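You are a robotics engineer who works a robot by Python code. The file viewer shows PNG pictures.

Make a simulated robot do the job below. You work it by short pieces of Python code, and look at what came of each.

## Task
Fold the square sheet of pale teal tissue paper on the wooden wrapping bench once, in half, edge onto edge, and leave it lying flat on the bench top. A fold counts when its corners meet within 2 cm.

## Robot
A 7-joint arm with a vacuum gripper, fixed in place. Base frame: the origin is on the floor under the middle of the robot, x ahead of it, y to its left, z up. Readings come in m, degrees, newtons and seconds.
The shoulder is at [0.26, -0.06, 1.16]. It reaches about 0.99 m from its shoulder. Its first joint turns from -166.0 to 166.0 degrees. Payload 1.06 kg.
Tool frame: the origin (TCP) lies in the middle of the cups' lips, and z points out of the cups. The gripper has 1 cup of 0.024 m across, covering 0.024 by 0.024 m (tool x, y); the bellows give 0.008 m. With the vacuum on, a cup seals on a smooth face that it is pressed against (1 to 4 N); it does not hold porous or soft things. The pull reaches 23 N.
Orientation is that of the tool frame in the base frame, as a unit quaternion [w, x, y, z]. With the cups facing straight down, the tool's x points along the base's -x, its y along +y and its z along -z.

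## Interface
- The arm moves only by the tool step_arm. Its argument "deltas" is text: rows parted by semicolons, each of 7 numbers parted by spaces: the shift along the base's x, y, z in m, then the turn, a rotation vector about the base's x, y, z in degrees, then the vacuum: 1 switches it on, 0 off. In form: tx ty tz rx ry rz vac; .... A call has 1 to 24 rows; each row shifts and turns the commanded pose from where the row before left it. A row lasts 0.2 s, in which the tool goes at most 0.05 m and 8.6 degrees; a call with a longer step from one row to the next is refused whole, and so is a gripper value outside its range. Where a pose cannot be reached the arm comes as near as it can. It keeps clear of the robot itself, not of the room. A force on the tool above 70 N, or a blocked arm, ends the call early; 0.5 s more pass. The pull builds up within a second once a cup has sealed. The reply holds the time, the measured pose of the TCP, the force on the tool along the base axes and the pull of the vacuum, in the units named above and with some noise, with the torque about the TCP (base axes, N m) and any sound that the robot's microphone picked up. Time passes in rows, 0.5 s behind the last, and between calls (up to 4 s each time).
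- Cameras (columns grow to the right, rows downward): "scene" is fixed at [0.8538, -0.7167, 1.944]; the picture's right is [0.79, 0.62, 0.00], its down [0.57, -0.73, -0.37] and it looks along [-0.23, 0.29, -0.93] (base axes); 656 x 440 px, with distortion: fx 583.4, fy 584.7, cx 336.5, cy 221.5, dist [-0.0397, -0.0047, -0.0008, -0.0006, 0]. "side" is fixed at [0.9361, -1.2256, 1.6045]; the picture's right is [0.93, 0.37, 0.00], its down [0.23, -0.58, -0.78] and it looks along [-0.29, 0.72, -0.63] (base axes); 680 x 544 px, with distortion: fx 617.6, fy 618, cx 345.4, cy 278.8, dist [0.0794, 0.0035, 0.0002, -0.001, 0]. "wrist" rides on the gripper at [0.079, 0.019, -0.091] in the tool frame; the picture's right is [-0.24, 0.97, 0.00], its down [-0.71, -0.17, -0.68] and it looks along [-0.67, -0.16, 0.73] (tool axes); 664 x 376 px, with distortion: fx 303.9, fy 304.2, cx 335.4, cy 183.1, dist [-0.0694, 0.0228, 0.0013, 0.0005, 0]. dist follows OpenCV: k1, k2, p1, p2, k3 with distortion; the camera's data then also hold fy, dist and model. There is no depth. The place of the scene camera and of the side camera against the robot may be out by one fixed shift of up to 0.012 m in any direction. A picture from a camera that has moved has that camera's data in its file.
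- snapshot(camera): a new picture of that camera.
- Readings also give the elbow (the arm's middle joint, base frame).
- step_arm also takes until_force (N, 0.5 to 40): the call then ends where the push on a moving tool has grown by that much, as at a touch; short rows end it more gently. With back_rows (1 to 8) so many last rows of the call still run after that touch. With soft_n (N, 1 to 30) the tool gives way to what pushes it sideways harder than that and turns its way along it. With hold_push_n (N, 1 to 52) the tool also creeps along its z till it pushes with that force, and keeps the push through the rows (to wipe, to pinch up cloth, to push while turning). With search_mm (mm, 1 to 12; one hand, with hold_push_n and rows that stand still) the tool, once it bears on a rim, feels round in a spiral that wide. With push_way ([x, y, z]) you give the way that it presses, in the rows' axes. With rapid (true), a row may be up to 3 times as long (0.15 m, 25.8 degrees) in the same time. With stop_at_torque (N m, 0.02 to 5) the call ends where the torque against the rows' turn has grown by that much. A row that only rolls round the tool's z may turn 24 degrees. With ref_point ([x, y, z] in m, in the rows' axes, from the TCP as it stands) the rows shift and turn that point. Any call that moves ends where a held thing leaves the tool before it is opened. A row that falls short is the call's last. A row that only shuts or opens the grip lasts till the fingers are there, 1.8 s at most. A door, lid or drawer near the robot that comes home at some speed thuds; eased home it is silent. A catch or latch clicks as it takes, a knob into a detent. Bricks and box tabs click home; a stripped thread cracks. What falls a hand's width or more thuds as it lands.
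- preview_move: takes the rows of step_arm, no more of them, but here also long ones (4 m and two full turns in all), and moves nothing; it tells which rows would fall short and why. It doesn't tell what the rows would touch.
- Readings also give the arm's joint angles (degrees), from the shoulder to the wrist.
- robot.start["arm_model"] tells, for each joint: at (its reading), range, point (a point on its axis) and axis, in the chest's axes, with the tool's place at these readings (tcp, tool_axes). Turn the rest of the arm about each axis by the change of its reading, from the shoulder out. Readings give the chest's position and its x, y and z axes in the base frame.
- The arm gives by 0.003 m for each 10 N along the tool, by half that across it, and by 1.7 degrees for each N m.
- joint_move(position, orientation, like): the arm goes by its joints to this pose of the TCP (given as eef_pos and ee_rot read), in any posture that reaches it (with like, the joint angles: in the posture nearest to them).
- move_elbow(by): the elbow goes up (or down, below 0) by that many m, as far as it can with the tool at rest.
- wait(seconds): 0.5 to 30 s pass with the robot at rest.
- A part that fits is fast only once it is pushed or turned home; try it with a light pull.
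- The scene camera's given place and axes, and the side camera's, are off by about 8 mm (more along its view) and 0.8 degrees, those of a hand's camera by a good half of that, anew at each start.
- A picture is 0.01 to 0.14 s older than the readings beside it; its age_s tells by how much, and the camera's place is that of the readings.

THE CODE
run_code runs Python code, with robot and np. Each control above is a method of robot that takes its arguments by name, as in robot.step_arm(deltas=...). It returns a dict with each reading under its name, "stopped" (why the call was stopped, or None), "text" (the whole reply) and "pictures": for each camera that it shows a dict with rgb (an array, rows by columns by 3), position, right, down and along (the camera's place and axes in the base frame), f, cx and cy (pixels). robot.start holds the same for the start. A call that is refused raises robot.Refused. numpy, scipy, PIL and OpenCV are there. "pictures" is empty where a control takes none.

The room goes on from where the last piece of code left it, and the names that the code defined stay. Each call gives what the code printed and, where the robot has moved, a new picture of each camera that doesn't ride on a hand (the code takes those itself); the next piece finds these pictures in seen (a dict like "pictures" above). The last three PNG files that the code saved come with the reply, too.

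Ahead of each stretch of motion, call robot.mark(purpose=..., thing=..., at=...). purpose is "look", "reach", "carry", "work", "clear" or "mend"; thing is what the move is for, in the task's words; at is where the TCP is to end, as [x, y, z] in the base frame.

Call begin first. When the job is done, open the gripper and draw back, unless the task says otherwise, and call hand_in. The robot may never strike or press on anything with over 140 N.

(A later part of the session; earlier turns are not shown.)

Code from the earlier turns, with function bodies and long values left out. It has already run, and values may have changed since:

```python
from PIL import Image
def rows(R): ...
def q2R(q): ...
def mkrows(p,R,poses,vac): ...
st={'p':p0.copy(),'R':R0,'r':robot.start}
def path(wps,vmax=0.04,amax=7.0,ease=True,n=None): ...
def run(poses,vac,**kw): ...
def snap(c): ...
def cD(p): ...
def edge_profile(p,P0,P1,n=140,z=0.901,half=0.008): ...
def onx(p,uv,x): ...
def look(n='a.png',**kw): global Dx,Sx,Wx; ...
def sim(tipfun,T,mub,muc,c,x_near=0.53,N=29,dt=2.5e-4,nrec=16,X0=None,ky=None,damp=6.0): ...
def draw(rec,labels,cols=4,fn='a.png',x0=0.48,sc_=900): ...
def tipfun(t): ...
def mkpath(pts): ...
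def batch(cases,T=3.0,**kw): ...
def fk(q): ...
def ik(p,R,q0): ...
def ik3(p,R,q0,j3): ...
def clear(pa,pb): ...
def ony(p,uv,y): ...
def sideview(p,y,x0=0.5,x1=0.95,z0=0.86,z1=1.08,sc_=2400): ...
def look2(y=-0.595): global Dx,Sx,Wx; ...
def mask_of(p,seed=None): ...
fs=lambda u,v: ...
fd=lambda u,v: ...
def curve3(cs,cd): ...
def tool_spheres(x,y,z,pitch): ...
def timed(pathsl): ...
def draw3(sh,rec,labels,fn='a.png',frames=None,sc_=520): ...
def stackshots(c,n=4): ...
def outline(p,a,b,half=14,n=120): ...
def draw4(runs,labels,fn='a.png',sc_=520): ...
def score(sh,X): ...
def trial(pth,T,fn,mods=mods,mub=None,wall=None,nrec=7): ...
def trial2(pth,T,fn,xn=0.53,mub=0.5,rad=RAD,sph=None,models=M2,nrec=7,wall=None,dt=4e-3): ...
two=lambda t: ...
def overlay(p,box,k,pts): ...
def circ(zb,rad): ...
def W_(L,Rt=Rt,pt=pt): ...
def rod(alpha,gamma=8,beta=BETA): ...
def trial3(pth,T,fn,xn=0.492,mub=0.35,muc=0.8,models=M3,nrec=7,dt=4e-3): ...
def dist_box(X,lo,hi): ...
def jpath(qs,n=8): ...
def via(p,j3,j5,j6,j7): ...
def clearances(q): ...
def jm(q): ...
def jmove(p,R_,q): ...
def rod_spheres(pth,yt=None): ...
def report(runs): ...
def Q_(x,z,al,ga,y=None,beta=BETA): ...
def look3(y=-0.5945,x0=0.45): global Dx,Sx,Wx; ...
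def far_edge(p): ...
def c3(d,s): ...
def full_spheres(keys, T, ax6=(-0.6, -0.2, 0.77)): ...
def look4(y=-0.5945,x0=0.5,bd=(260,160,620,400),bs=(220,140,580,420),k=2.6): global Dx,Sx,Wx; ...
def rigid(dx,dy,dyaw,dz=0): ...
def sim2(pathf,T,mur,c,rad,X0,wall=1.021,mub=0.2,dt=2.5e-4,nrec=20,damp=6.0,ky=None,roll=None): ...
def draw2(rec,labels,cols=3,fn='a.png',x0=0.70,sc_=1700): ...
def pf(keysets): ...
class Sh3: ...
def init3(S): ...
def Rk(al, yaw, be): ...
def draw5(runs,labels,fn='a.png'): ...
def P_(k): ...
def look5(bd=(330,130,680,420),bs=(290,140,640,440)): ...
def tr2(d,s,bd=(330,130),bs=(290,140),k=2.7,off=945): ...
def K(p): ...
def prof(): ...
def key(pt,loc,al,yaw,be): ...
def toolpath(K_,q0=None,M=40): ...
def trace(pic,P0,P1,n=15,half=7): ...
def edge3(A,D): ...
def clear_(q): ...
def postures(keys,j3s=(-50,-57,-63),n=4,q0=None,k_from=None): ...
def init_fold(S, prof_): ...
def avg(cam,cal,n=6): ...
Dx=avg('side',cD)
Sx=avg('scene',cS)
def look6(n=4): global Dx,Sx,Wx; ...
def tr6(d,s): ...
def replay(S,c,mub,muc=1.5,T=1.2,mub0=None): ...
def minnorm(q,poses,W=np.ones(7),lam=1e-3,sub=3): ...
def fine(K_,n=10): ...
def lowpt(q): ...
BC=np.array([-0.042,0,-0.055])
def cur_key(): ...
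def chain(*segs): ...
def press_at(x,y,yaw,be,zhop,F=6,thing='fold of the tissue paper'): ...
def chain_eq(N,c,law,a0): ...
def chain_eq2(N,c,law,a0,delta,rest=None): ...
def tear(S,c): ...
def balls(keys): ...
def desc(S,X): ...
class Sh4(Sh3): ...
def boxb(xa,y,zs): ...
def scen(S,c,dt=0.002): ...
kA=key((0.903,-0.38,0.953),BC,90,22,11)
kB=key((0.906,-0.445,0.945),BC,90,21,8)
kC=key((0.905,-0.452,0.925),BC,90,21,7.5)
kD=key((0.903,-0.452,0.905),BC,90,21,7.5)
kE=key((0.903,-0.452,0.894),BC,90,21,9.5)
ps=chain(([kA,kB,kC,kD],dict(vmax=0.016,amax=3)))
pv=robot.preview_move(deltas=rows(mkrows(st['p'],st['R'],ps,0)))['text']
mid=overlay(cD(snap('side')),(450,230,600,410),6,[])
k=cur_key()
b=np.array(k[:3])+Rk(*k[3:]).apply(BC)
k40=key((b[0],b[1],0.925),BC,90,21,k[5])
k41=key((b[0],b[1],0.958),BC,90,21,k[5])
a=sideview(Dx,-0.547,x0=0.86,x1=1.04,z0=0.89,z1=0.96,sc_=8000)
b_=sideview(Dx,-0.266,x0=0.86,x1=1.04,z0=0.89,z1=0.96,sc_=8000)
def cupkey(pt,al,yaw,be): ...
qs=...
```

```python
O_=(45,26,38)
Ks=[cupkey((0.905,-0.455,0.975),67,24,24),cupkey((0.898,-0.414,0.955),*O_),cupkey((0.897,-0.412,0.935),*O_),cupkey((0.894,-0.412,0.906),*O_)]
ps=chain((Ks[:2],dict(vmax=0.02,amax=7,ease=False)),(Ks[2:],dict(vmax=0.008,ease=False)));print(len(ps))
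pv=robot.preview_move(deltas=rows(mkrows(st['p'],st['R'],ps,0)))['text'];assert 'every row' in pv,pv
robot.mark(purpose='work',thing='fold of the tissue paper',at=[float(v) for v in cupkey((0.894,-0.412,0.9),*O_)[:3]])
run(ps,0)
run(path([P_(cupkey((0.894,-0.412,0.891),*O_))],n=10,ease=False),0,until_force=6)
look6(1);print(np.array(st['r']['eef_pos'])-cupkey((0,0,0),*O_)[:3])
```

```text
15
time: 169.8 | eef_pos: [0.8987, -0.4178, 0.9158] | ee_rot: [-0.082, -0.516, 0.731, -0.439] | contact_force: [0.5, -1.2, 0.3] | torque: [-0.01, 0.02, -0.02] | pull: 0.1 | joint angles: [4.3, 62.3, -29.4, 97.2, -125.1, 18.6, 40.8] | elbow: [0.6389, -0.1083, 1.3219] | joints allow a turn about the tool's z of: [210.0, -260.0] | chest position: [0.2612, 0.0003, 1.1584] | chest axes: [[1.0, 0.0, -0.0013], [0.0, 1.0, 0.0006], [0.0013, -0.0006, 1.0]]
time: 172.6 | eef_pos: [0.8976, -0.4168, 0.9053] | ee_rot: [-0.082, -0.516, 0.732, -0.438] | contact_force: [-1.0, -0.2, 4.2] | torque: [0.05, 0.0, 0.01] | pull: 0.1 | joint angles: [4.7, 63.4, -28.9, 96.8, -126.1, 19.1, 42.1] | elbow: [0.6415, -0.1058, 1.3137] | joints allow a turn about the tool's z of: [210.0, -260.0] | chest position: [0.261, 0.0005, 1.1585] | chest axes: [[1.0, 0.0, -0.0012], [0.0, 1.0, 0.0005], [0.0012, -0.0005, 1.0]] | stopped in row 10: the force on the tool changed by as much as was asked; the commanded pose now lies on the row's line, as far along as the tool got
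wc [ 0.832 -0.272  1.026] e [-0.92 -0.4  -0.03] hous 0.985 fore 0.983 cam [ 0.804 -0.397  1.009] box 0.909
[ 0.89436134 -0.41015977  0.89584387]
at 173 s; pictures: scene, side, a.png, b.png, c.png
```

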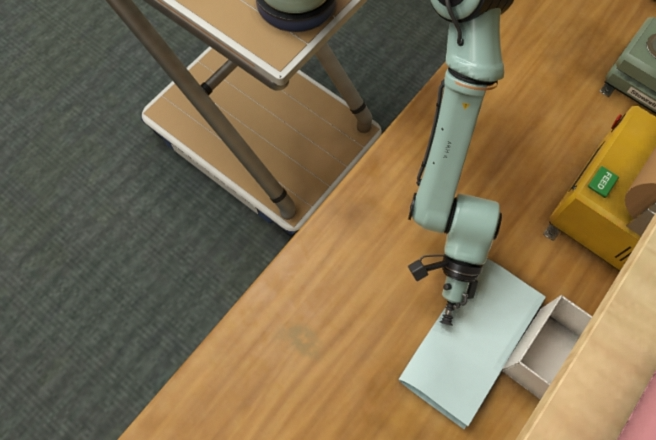

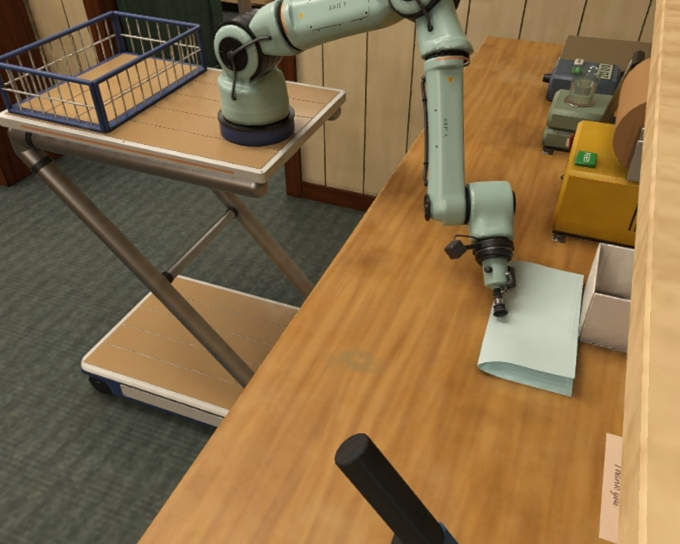

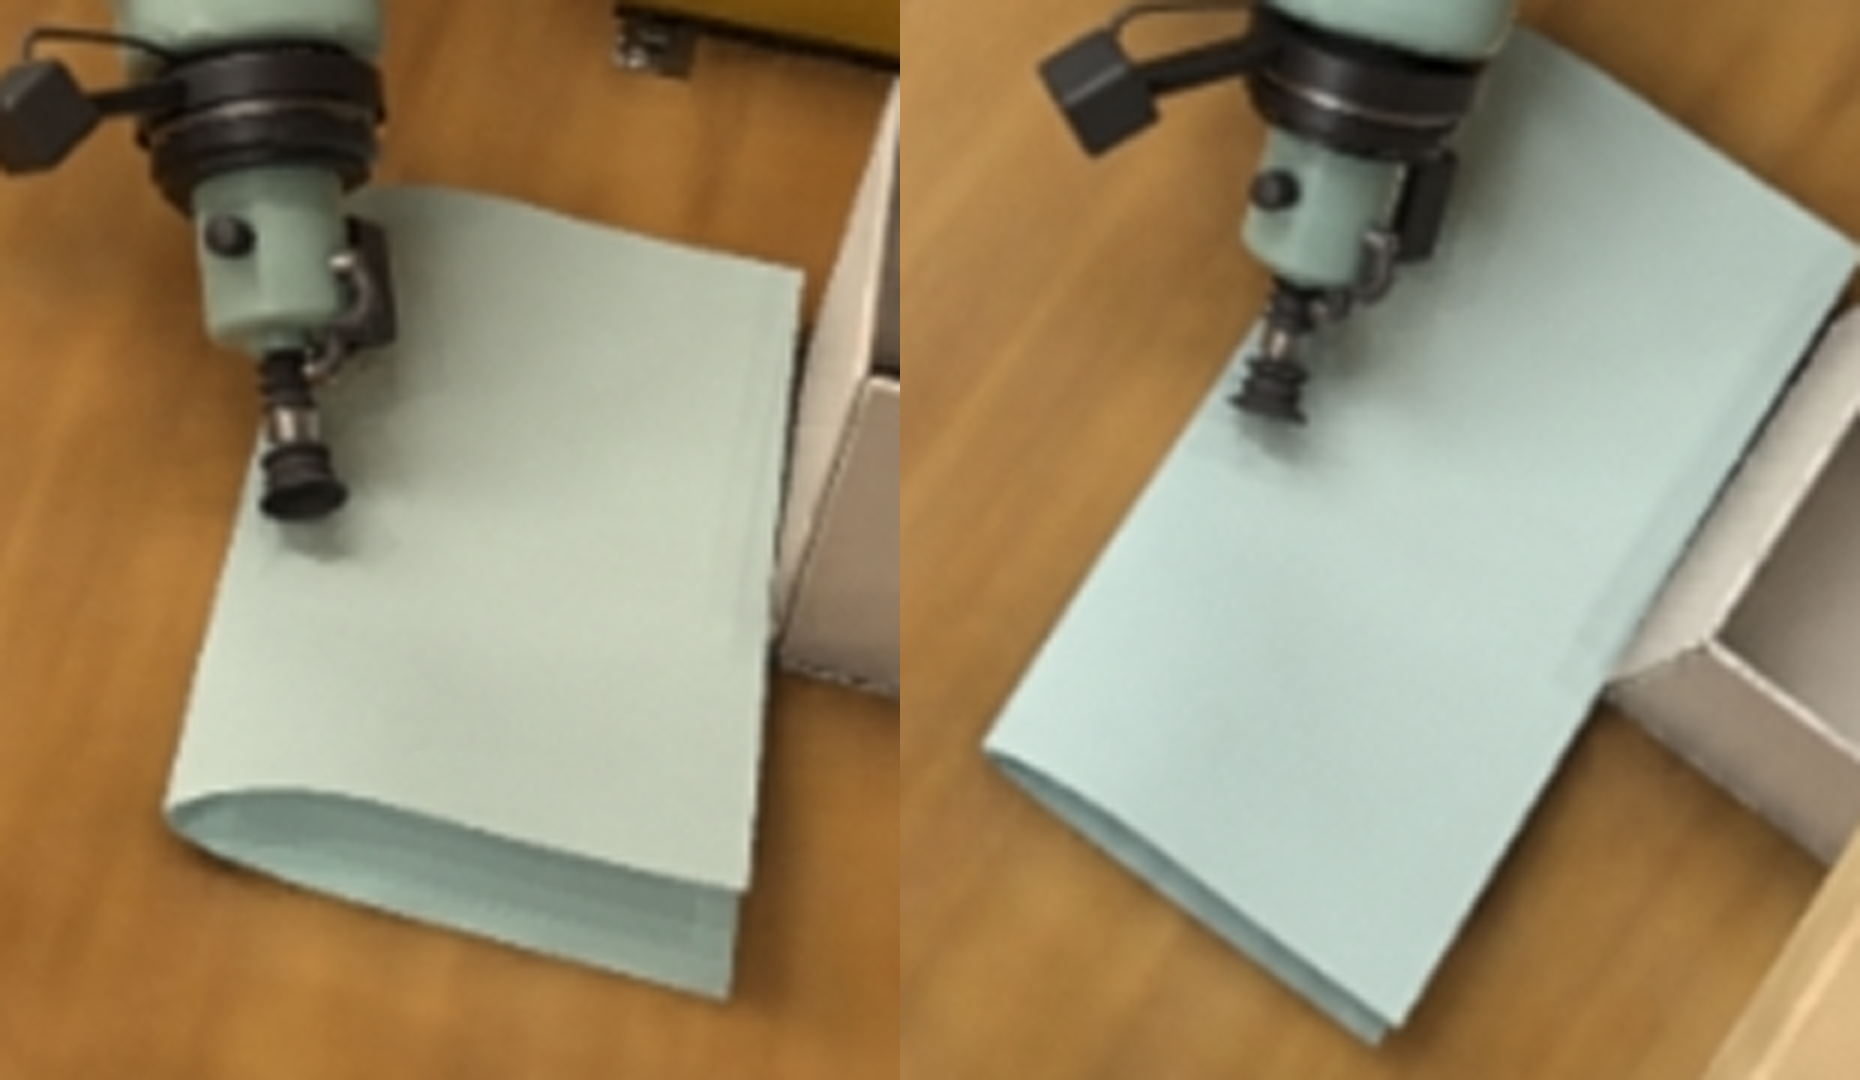

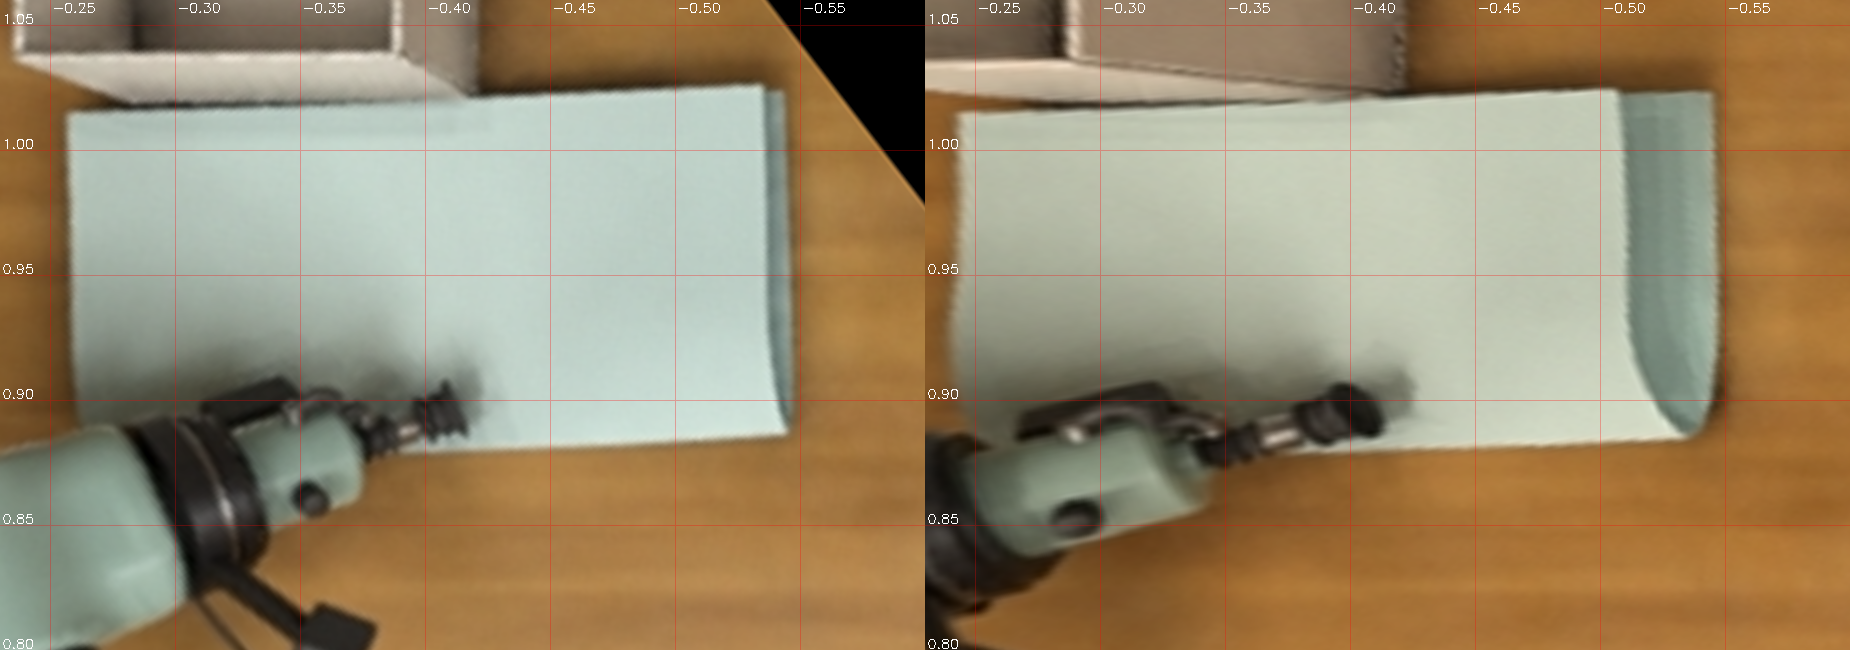

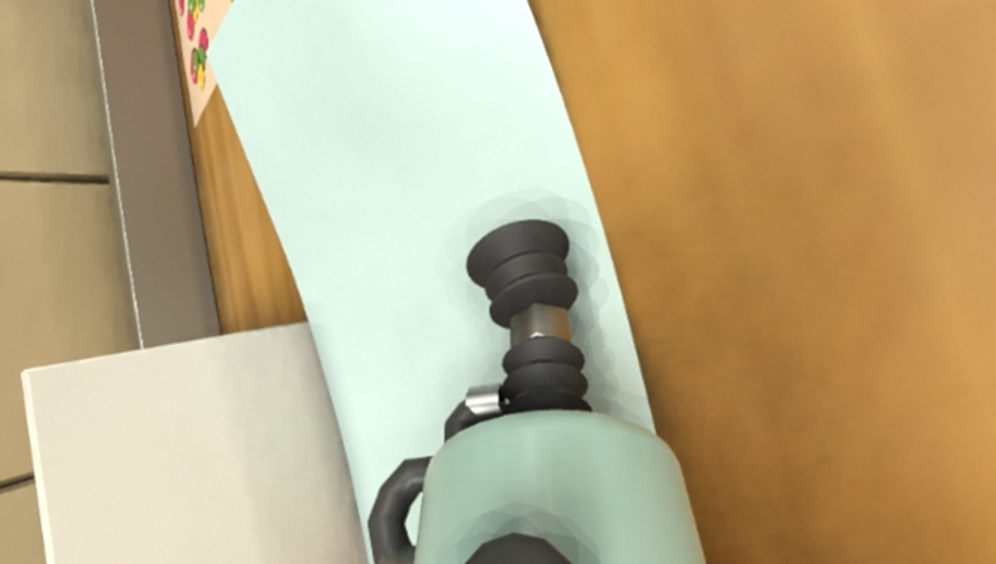

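```python
p=st['p'].copy();kk=lambda dz,dx=0:(p[0]+dx,p[1],p[2]+dz)+O_
robot.mark(purpose='clear',thing='fold of the tissue paper',at=[float(v) for v in kk(0.062)[:3]])
run(chain(([kk(0.036,0.002)],dict(vmax=0.003,ease=False)),([kk(0.062,0.002)],dict(vmax=0.007,ease=False))),0)
r=robot.wait(seconds=2)
def look7():
    look6(4);a=sideview(Dx,-0.546,x0=0.86,x1=1.04,z0=0.89,z1=0.96,sc_=8000);b_=sideview(Dx,-0.265,x0=0.86,x1=1.04,z0=0.89,z1=0.96,sc_=8000)
    Image.fromarray(np.vstack([a,b_])).save('c.png')
look7()
```

```text
time: 176.3 | eef_pos: [0.8994, -0.4164, 0.9671] | ee_rot: [-0.082, -0.516, 0.731, -0.439] | contact_force: [-0.2, -0.6, -0.4] | torque: [-0.02, -0.01, 0.02] | pull: 0.1 | joint angles: [1.8, 57.7, -32.6, 99.5, -121.5, 15.4, 36.2] | elbow: [0.6281, -0.0902, 1.3528] | joints allow a turn about the tool's z of: [220.0, -250.0] | chest position: [0.2612, 0.0003, 1.1584] | chest axes: [[1.0, 0.0, -0.0013], [0.0, 1.0, 0.0006], [0.0013, -0.0006, 1.0]]
wc [ 0.832 -0.272  1.087] e [-0.94 -0.34 -0.11] hous 1.042 fore 1.037 cam [ 0.805 -0.397  1.07 ] box 0.970
at 178 s; pictures: scene, side, a.png, b.png, c.png
```

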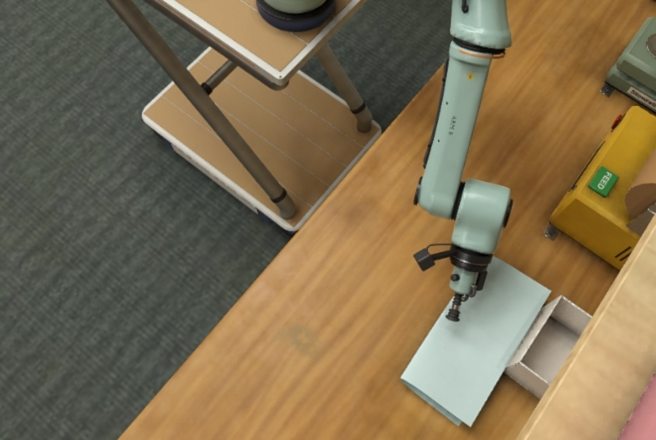

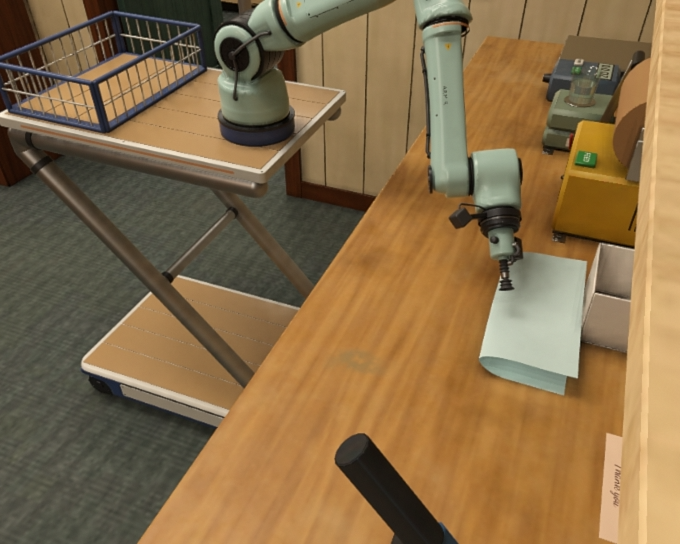

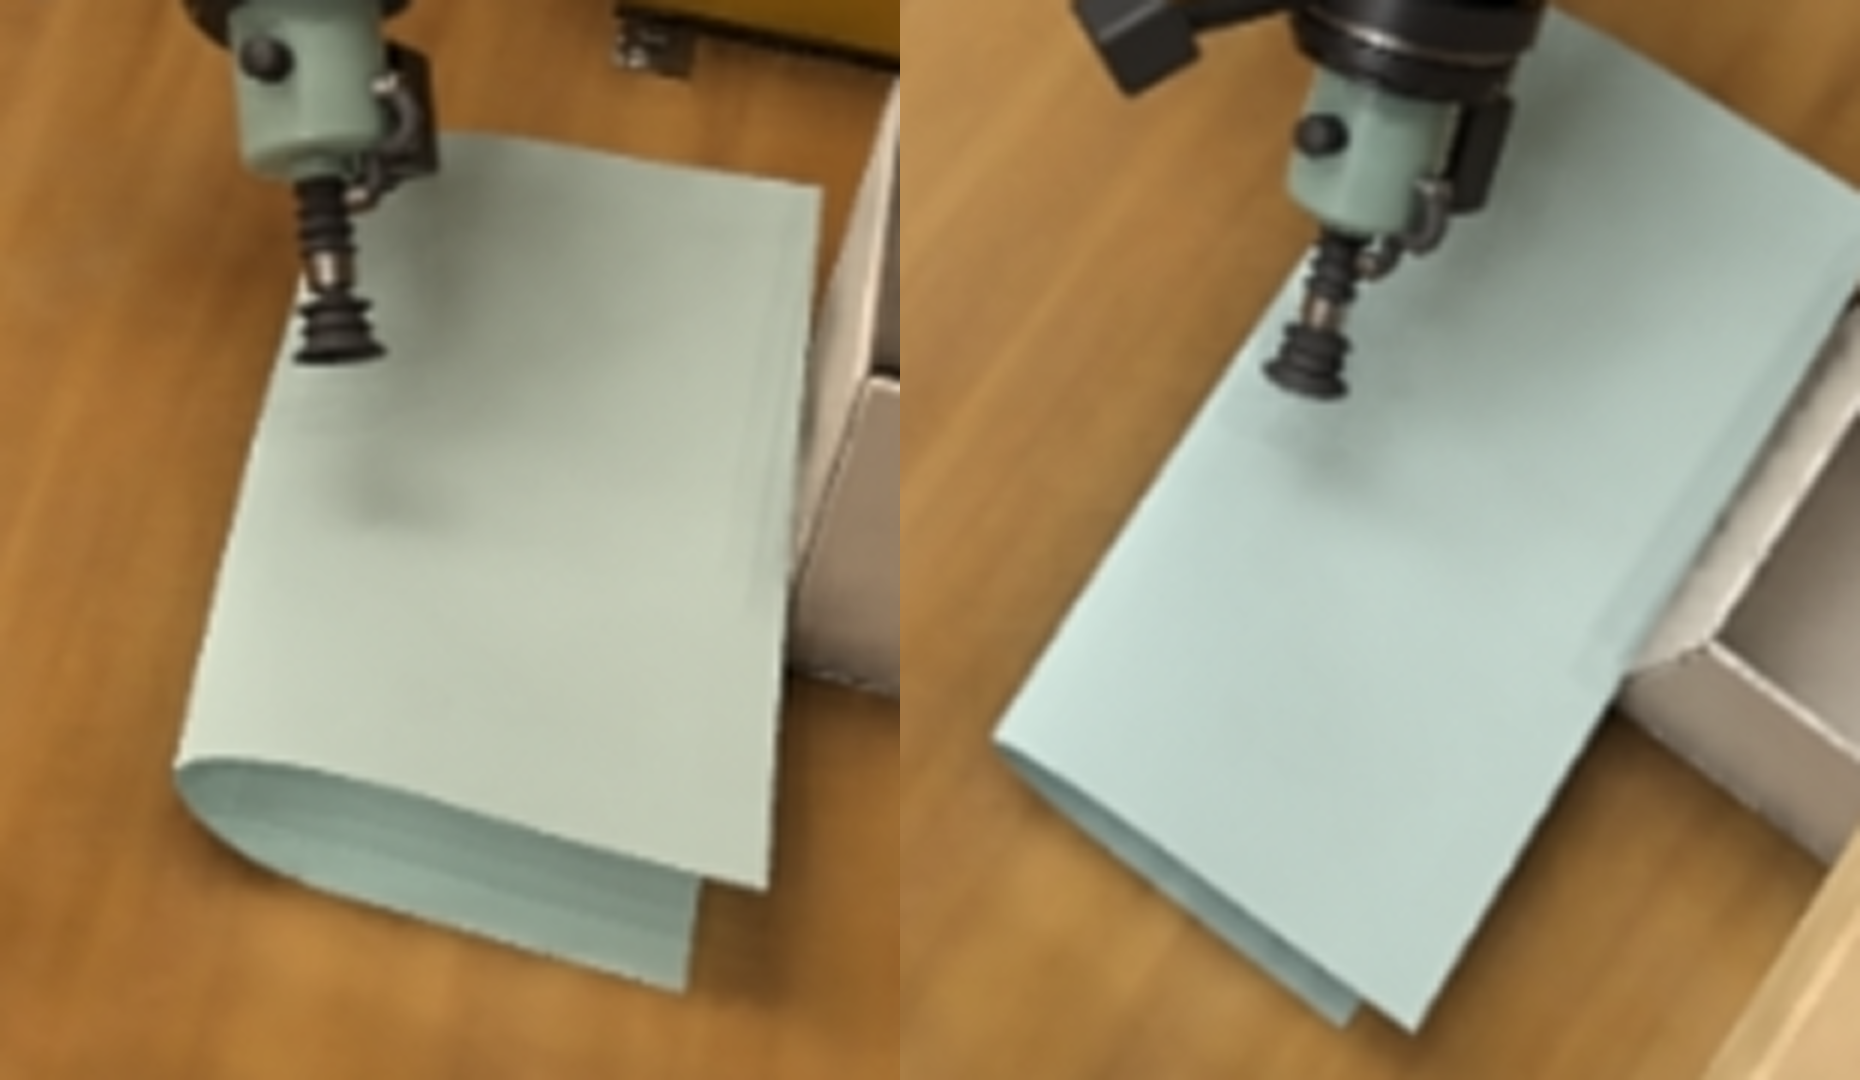

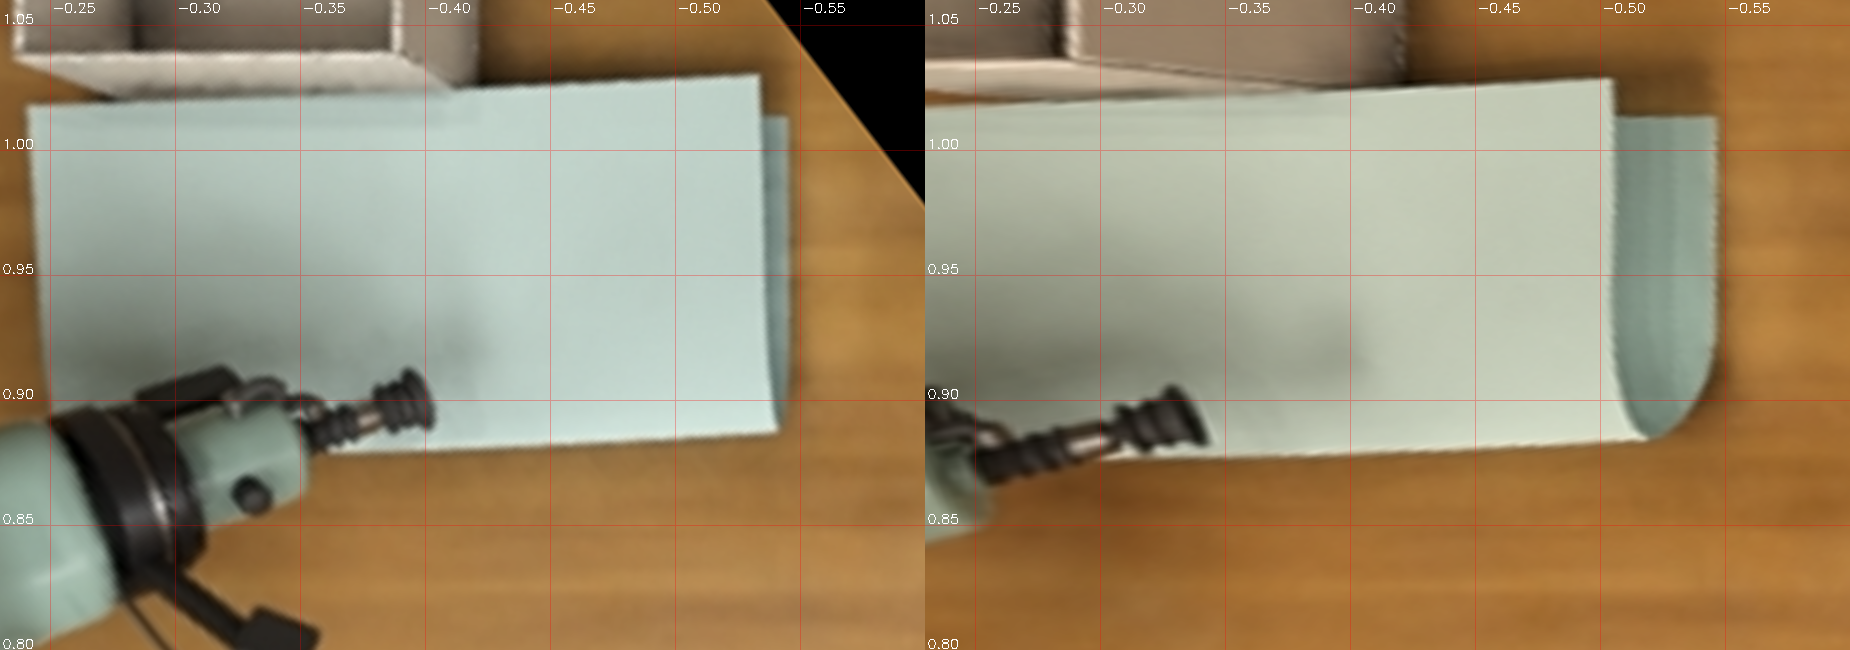

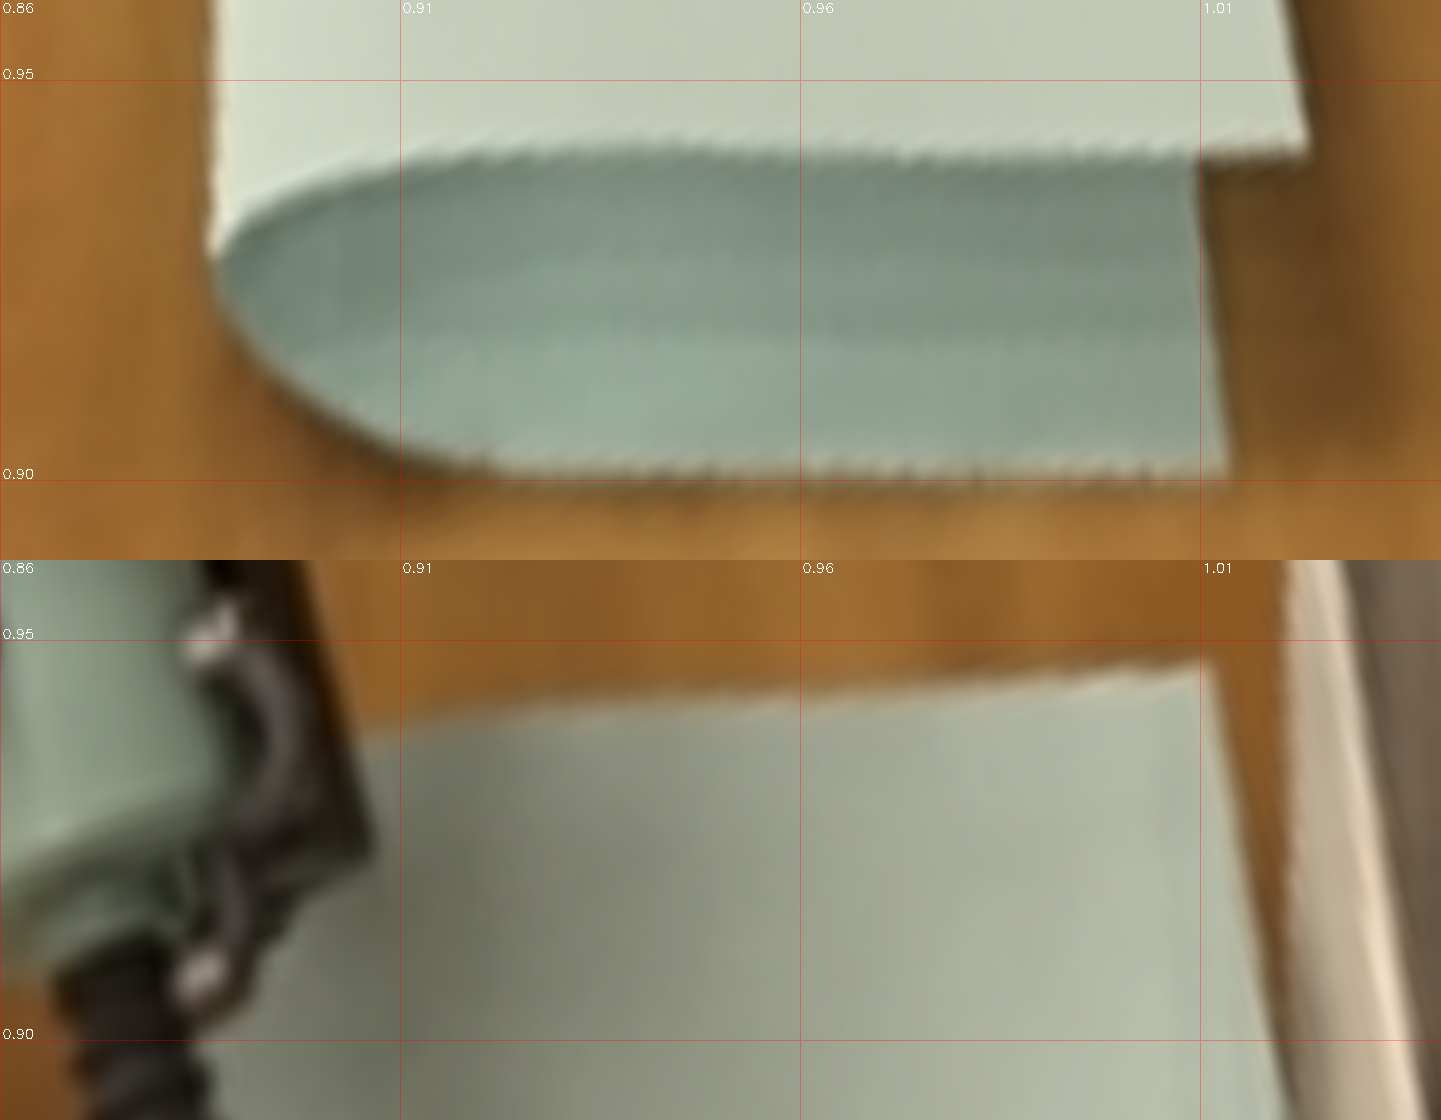

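```python
print('C',tr6((686,991),(1345,1028)),'D',tr6((769,889),(1414,1035)))
a=overlay(Sx,(500,265,580,345),8,[]);Image.fromarray(a).save('a.png')
for al,yaw,be in ((30,30,33),(25,32,36),(35,34,40)):
    Ks=[cupkey((0.965,-0.405,0.955),al,yaw,be),cupkey((0.953,-0.409,0.901),al,yaw,be)]
    qs=minnorm(st['r']['joint angles'],fine([cur_key()]+Ks));print((al,yaw,be),'max step',np.abs(np.diff(qs,axis=0)).max().round(1))
    for i in (4,9,19): print('  ',qs[i].round(0),clear_(qs[i]))
```

```text
C (array([ 1.01421555, -0.54411956,  0.899548  ]), [array([0.1, 0. ]), array([-0., -0.])]) D (array([ 1.02478403, -0.5399914 ,  0.93626878]), [array([0.1, 0. ]), array([-0.1, -0. ])])
(30, 30, 33) max step 1.2
   [   3.   60.  -30.   94. -120.   16.   40.] wc [ 0.858 -0.271  1.081] e [-0.92 -0.35 -0.18] hous 1.034 fore 1.025 cam [ 0.83  -0.395  1.057] box 0.969
   [   4.   63.  -29.   88. -116.   18.   43.] wc [ 0.885 -0.267  1.073] e [-0.91 -0.34 -0.25] hous 1.023 fore 1.010 cam [ 0.855 -0.389  1.044] box 0.968
   [   7.   67.  -25.   87. -123.   22.   50.] wc [ 0.873 -0.271  1.019] e [-0.9  -0.41 -0.15] hous 0.972 fore 0.965 cam [ 0.843 -0.393  0.99 ] box 0.914
(25, 32, 36) max step 1.2
   [   5.   59.  -28.   94. -121.   15.   41.] wc [ 0.858 -0.276  1.085] e [-0.92 -0.35 -0.19] hous 1.037 fore 1.027 cam [ 0.829 -0.398  1.055] box 0.971
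   [   6.   62.  -26.   88. -117.   16.   45.] wc [ 0.884 -0.275  1.081] e [-0.9  -0.33 -0.27] hous 1.030 fore 1.016 cam [ 0.853 -0.394  1.041] box 0.973
   [  10.   65.  -21.   87. -125.   20.   52.] wc [ 0.872 -0.279  1.027] e [-0.9  -0.4  -0.18] hous 0.979 fore 0.970 cam [ 0.841 -0.398  0.987] box 0.919
(35, 34, 40) max step 1.3
   [   5.   59.  -30.   93. -122.   12.   37.] wc [ 0.858 -0.281  1.09 ] e [-0.91 -0.37 -0.17] hous 1.043 fore 1.034 cam [ 0.835 -0.405  1.063] box 0.972
   [   5.   62.  -30.   87. -119.    8.   37.] wc [ 0.885 -0.286  1.092] e [-0.9  -0.36 -0.24] hous 1.041 fore 1.029 cam [ 0.866 -0.408  1.057] box 0.973
   [  11.   65.  -22.   86. -127.   15.   42.] wc [ 0.873 -0.29   1.038] e [-0.89 -0.42 -0.18] hous 0.990 fore 0.981 cam [ 0.854 -0.412  1.003] box 0.919
at 178 s; pictures: a.png
```

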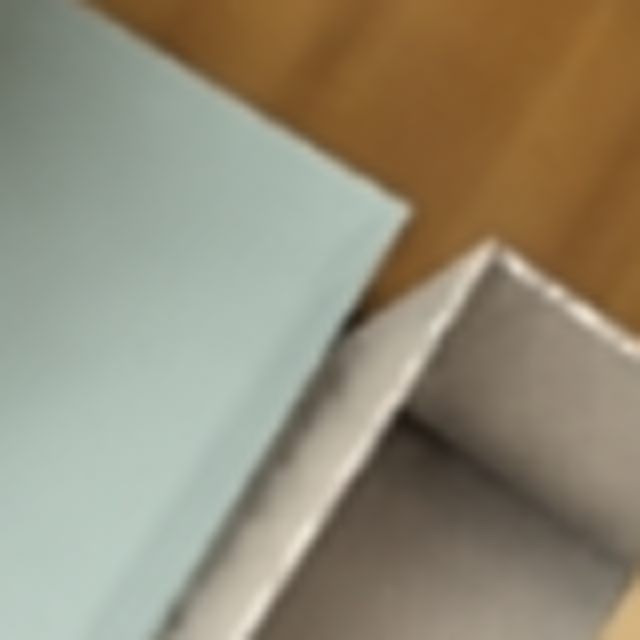

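```python
look7()
print(cur_key())
```

```text
wc [ 0.832 -0.272  1.087] e [-0.94 -0.34 -0.11] hous 1.042 fore 1.037 cam [ 0.805 -0.397  1.07 ] box 0.970
(np.float64(0.8996), np.float64(-0.4168), np.float64(0.9673), np.float64(45.00000000000149), np.float64(25.999999999999996), np.float64(37.99999999999999))
at 178 s; pictures: a.png, b.png, c.png
```

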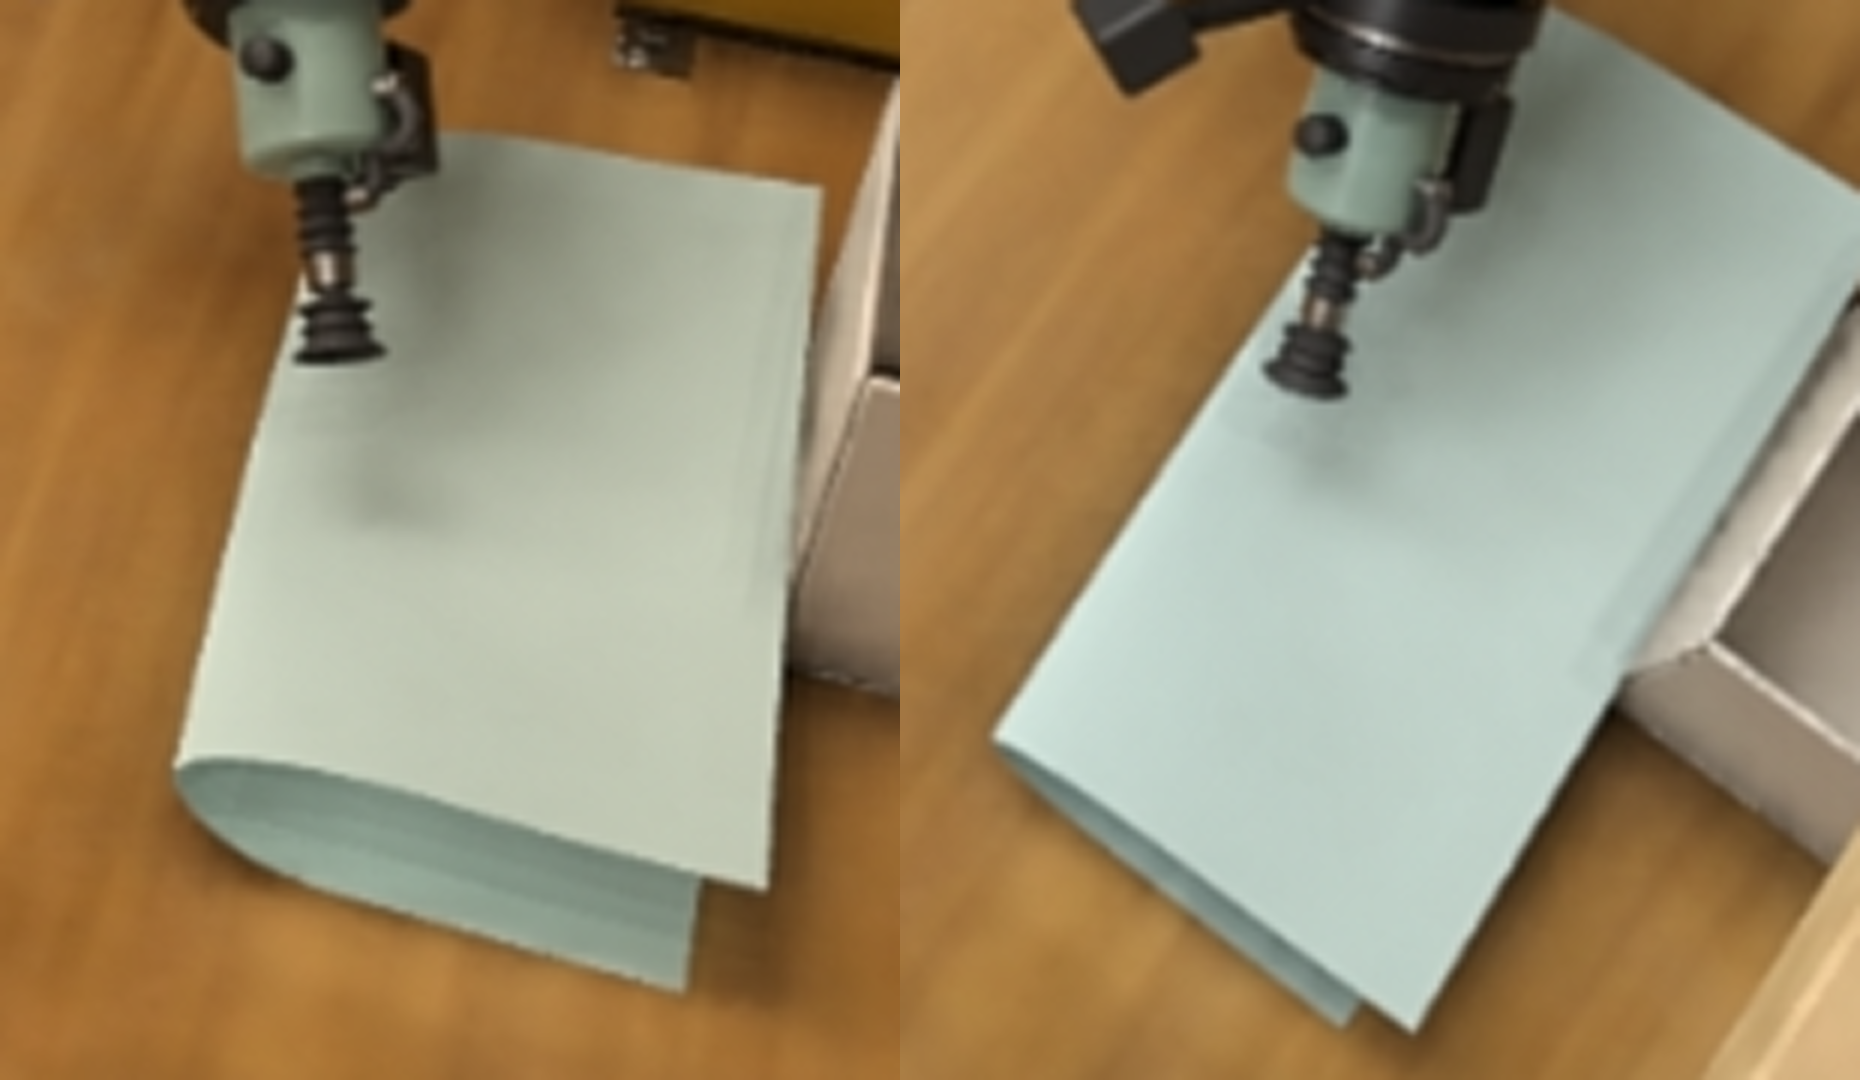

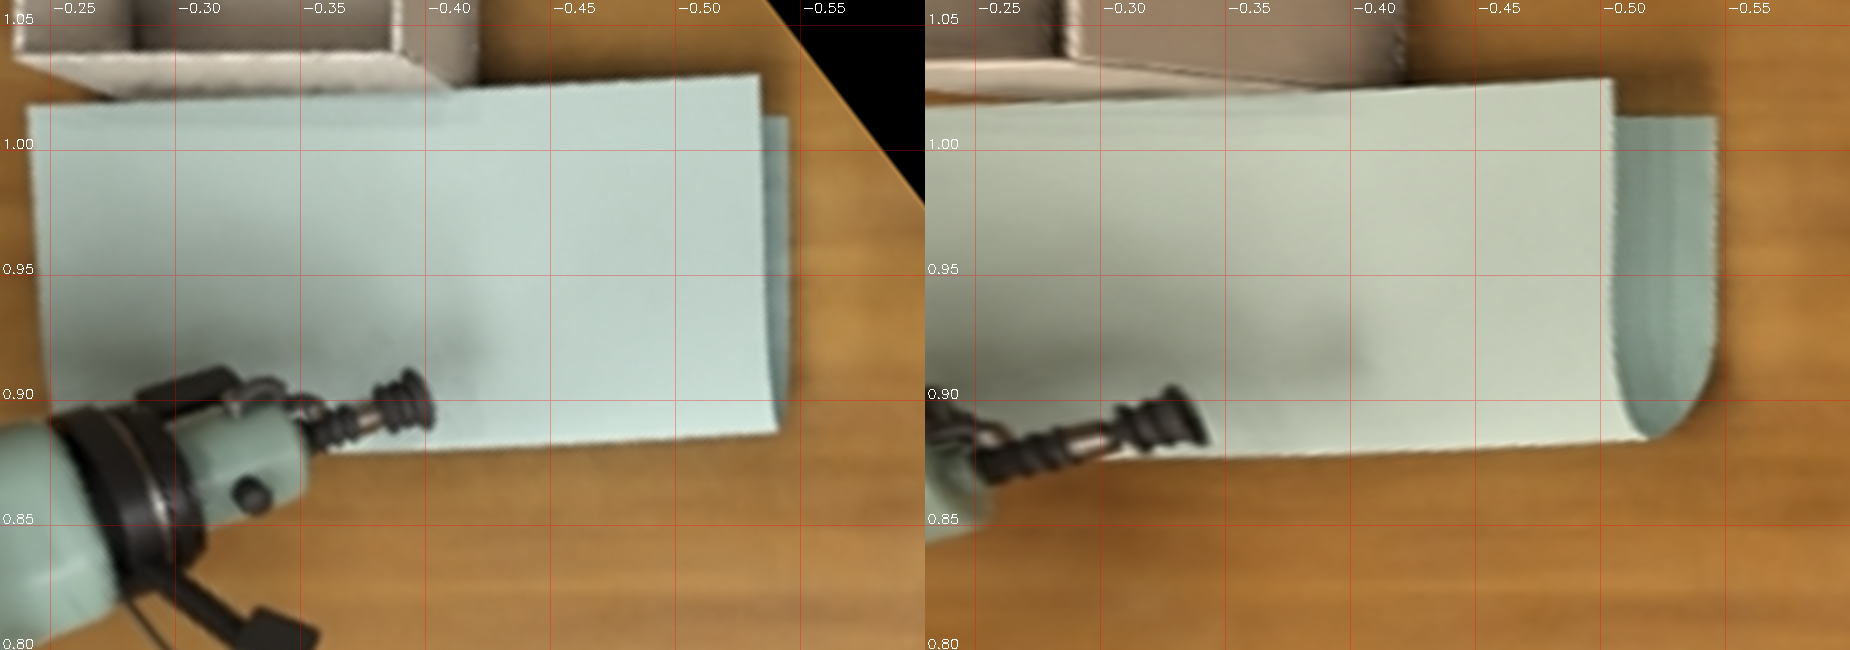

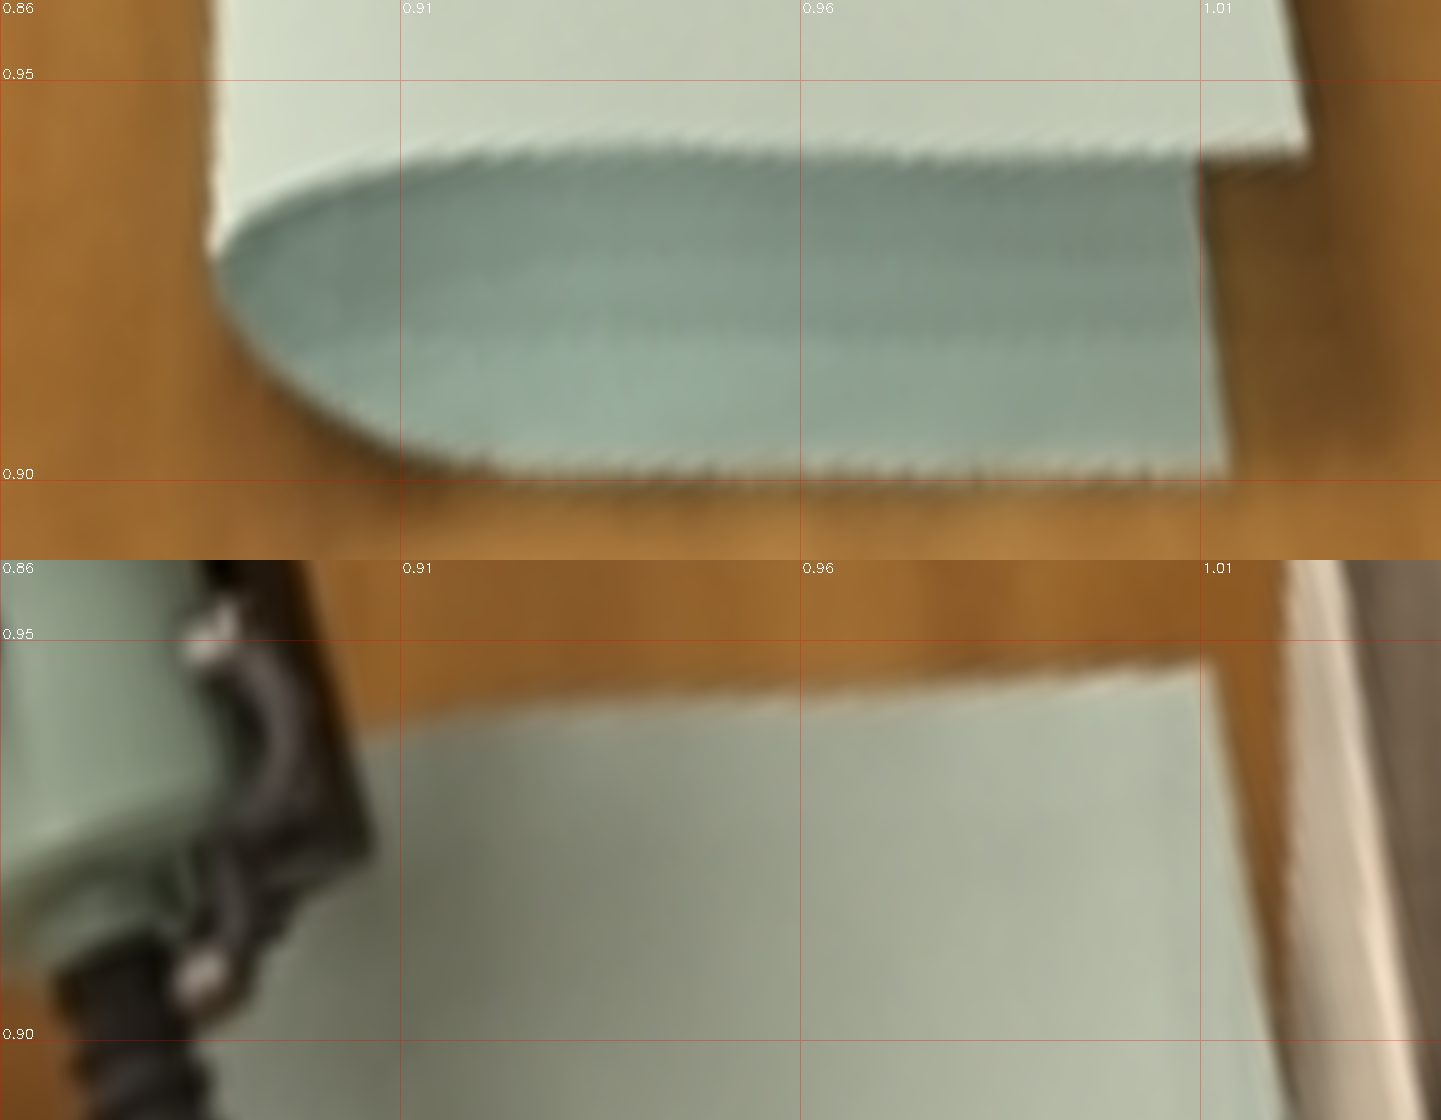

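```python
q0=np.array(st['r']['joint angles'])
o=(30,30,35)
k1=cupkey((0.964,-0.405,0.950),*o);k2=cupkey((0.965,-0.405,0.938),*o);k3=cupkey((0.958,-0.407,0.920),*o);k4=cupkey((0.953,-0.409,0.903),*o)
ps=chain(([k1],dict(vmax=0.02,amax=4)),([k2,k3,k4],dict(vmax=0.004,ease=False)))
print(len(ps))
qs=minnorm(q0,ps)
for i in range(0,len(ps),2): print(i,ps[i][0].round(4),qs[i].round(1),clear_(qs[i]))
print(qs[-1].round(1),clear_(qs[-1]),lowpt(qs[-1]))
print(robot.preview_move(deltas=rows(mkrows(st['p'],st['R'],ps,0)))['text'])
```

```text
19
0 [ 0.9053 -0.4163  0.9667] [   3.6   57.5  -30.6   98.3 -123.4   15.1   37.5] wc [ 0.836 -0.276  1.088] e [-0.93 -0.35 -0.12] hous 1.043 fore 1.036 cam [ 0.81  -0.401  1.067] box 0.970
2 [ 0.9335 -0.4139  0.9636] [   3.6   60.   -30.    93.7 -119.4   15.2   39.6] wc [ 0.859 -0.274  1.082] e [-0.92 -0.34 -0.18] hous 1.034 fore 1.025 cam [ 0.83  -0.397  1.055] box 0.968
4 [ 0.9618 -0.4114  0.9605] [   3.3   62.8  -29.7   88.7 -114.6   15.2   41.2] wc [ 0.882 -0.271  1.075] e [-0.91 -0.32 -0.25] hous 1.024 fore 1.012 cam [ 0.852 -0.392  1.043] box 0.965
6 [ 0.9681 -0.411   0.956 ] [   3.4   63.9  -29.5   87.3 -113.7   15.4   41.6] wc [ 0.887 -0.27   1.07 ] e [-0.91 -0.32 -0.26] hous 1.019 fore 1.006 cam [ 0.857 -0.391  1.037] box 0.961
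8 [ 0.9684 -0.411   0.9485] [   3.7   64.6  -29.    86.9 -114.3   15.8   42.2] wc [ 0.887 -0.27   1.062] e [-0.91 -0.32 -0.25] hous 1.012 fore 0.999 cam [ 0.857 -0.391  1.03 ] box 0.954
10 [ 0.9669 -0.4114  0.9413] [   4.3   65.   -28.3   86.9 -115.6   16.5   43.3] wc [ 0.886 -0.271  1.055] e [-0.91 -0.34 -0.23] hous 1.005 fore 0.993 cam [ 0.855 -0.392  1.022] box 0.946
12 [ 0.9634 -0.4123  0.9344] [   5.1   65.1  -27.4   87.2 -117.6   17.4   44.8] wc [ 0.882 -0.272  1.048] e [-0.91 -0.35 -0.21] hous 0.999 fore 0.988 cam [ 0.852 -0.393  1.015] box 0.940
14 [ 0.9606 -0.4132  0.9273] [   5.8   65.4  -26.6   87.3 -119.2   18.1   46. ] wc [ 0.88  -0.273  1.041] e [-0.91 -0.37 -0.2 ] hous 0.992 fore 0.982 cam [ 0.849 -0.394  1.008] box 0.932
16 [ 0.9584 -0.4141  0.9201] [   6.4   65.9  -25.9   87.3 -120.5   18.8   47.1] wc [ 0.877 -0.274  1.034] e [-0.91 -0.38 -0.18] hous 0.986 fore 0.976 cam [ 0.847 -0.395  1.001] box 0.925
18 [ 0.9564 -0.415   0.9128] [   7.    66.4  -25.3   87.2 -121.7   19.4   48. ] wc [ 0.875 -0.274  1.026] e [-0.91 -0.39 -0.17] hous 0.979 fore 0.970 cam [ 0.845 -0.395  0.994] box 0.918
[   7.    66.4  -25.3   87.2 -121.7   19.4   48. ] wc [ 0.875 -0.274  1.026] e [-0.91 -0.39 -0.17] hous 0.979 fore 0.970 cam [ 0.845 -0.395  0.994] box 0.918 (array([ 0.924, -0.254,  0.995]), array([ 0.855, -0.283,  0.982]))
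every row is in reach
at 178 s; pictures: scene, side
```

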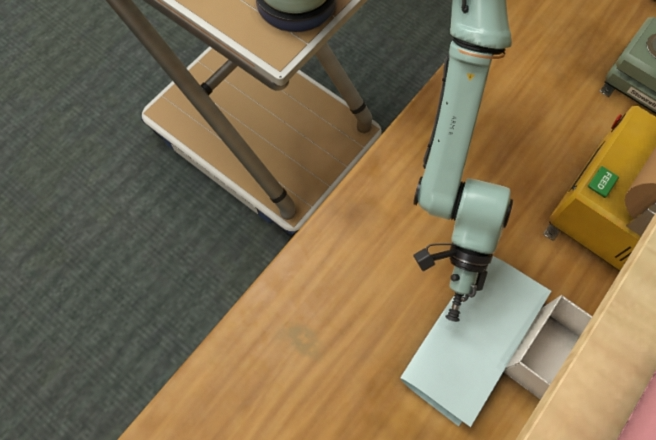

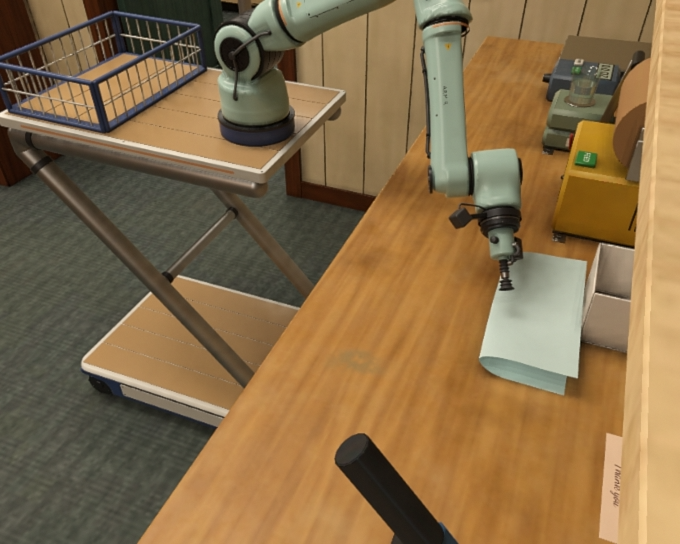

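```python
robot.mark(purpose='mend',thing='tissue paper',at=[float(x) for x in np.round(k4[:3],3)])
r=run(ps,0)
look7()
```

```text
time: 182.5 | eef_pos: [0.9558, -0.4158, 0.9112] | ee_rot: [-0.008, -0.437, 0.769, -0.466] | contact_force: [0.2, 0.0, -0.3] | torque: [0.01, 0.0, -0.02] | pull: 0.1 | joint angles: [4.7, 67.2, -28.3, 87.3, -119.0, 18.4, 48.2] | elbow: [0.6496, -0.1112, 1.2885] | joints allow a turn about the tool's z of: [200.0, -270.0] | chest position: [0.2612, 0.0003, 1.1584] | chest axes: [[1.0, 0.0, -0.0013], [0.0, 1.0, 0.0006], [0.0013, -0.0006, 1.0]]
wc [ 0.877 -0.272  1.026] e [-0.91 -0.37 -0.16] hous 0.979 fore 0.971 cam [ 0.844 -0.393  0.995] box 0.918
at 183 s; pictures: scene, side, a.png, b.png, c.png
```

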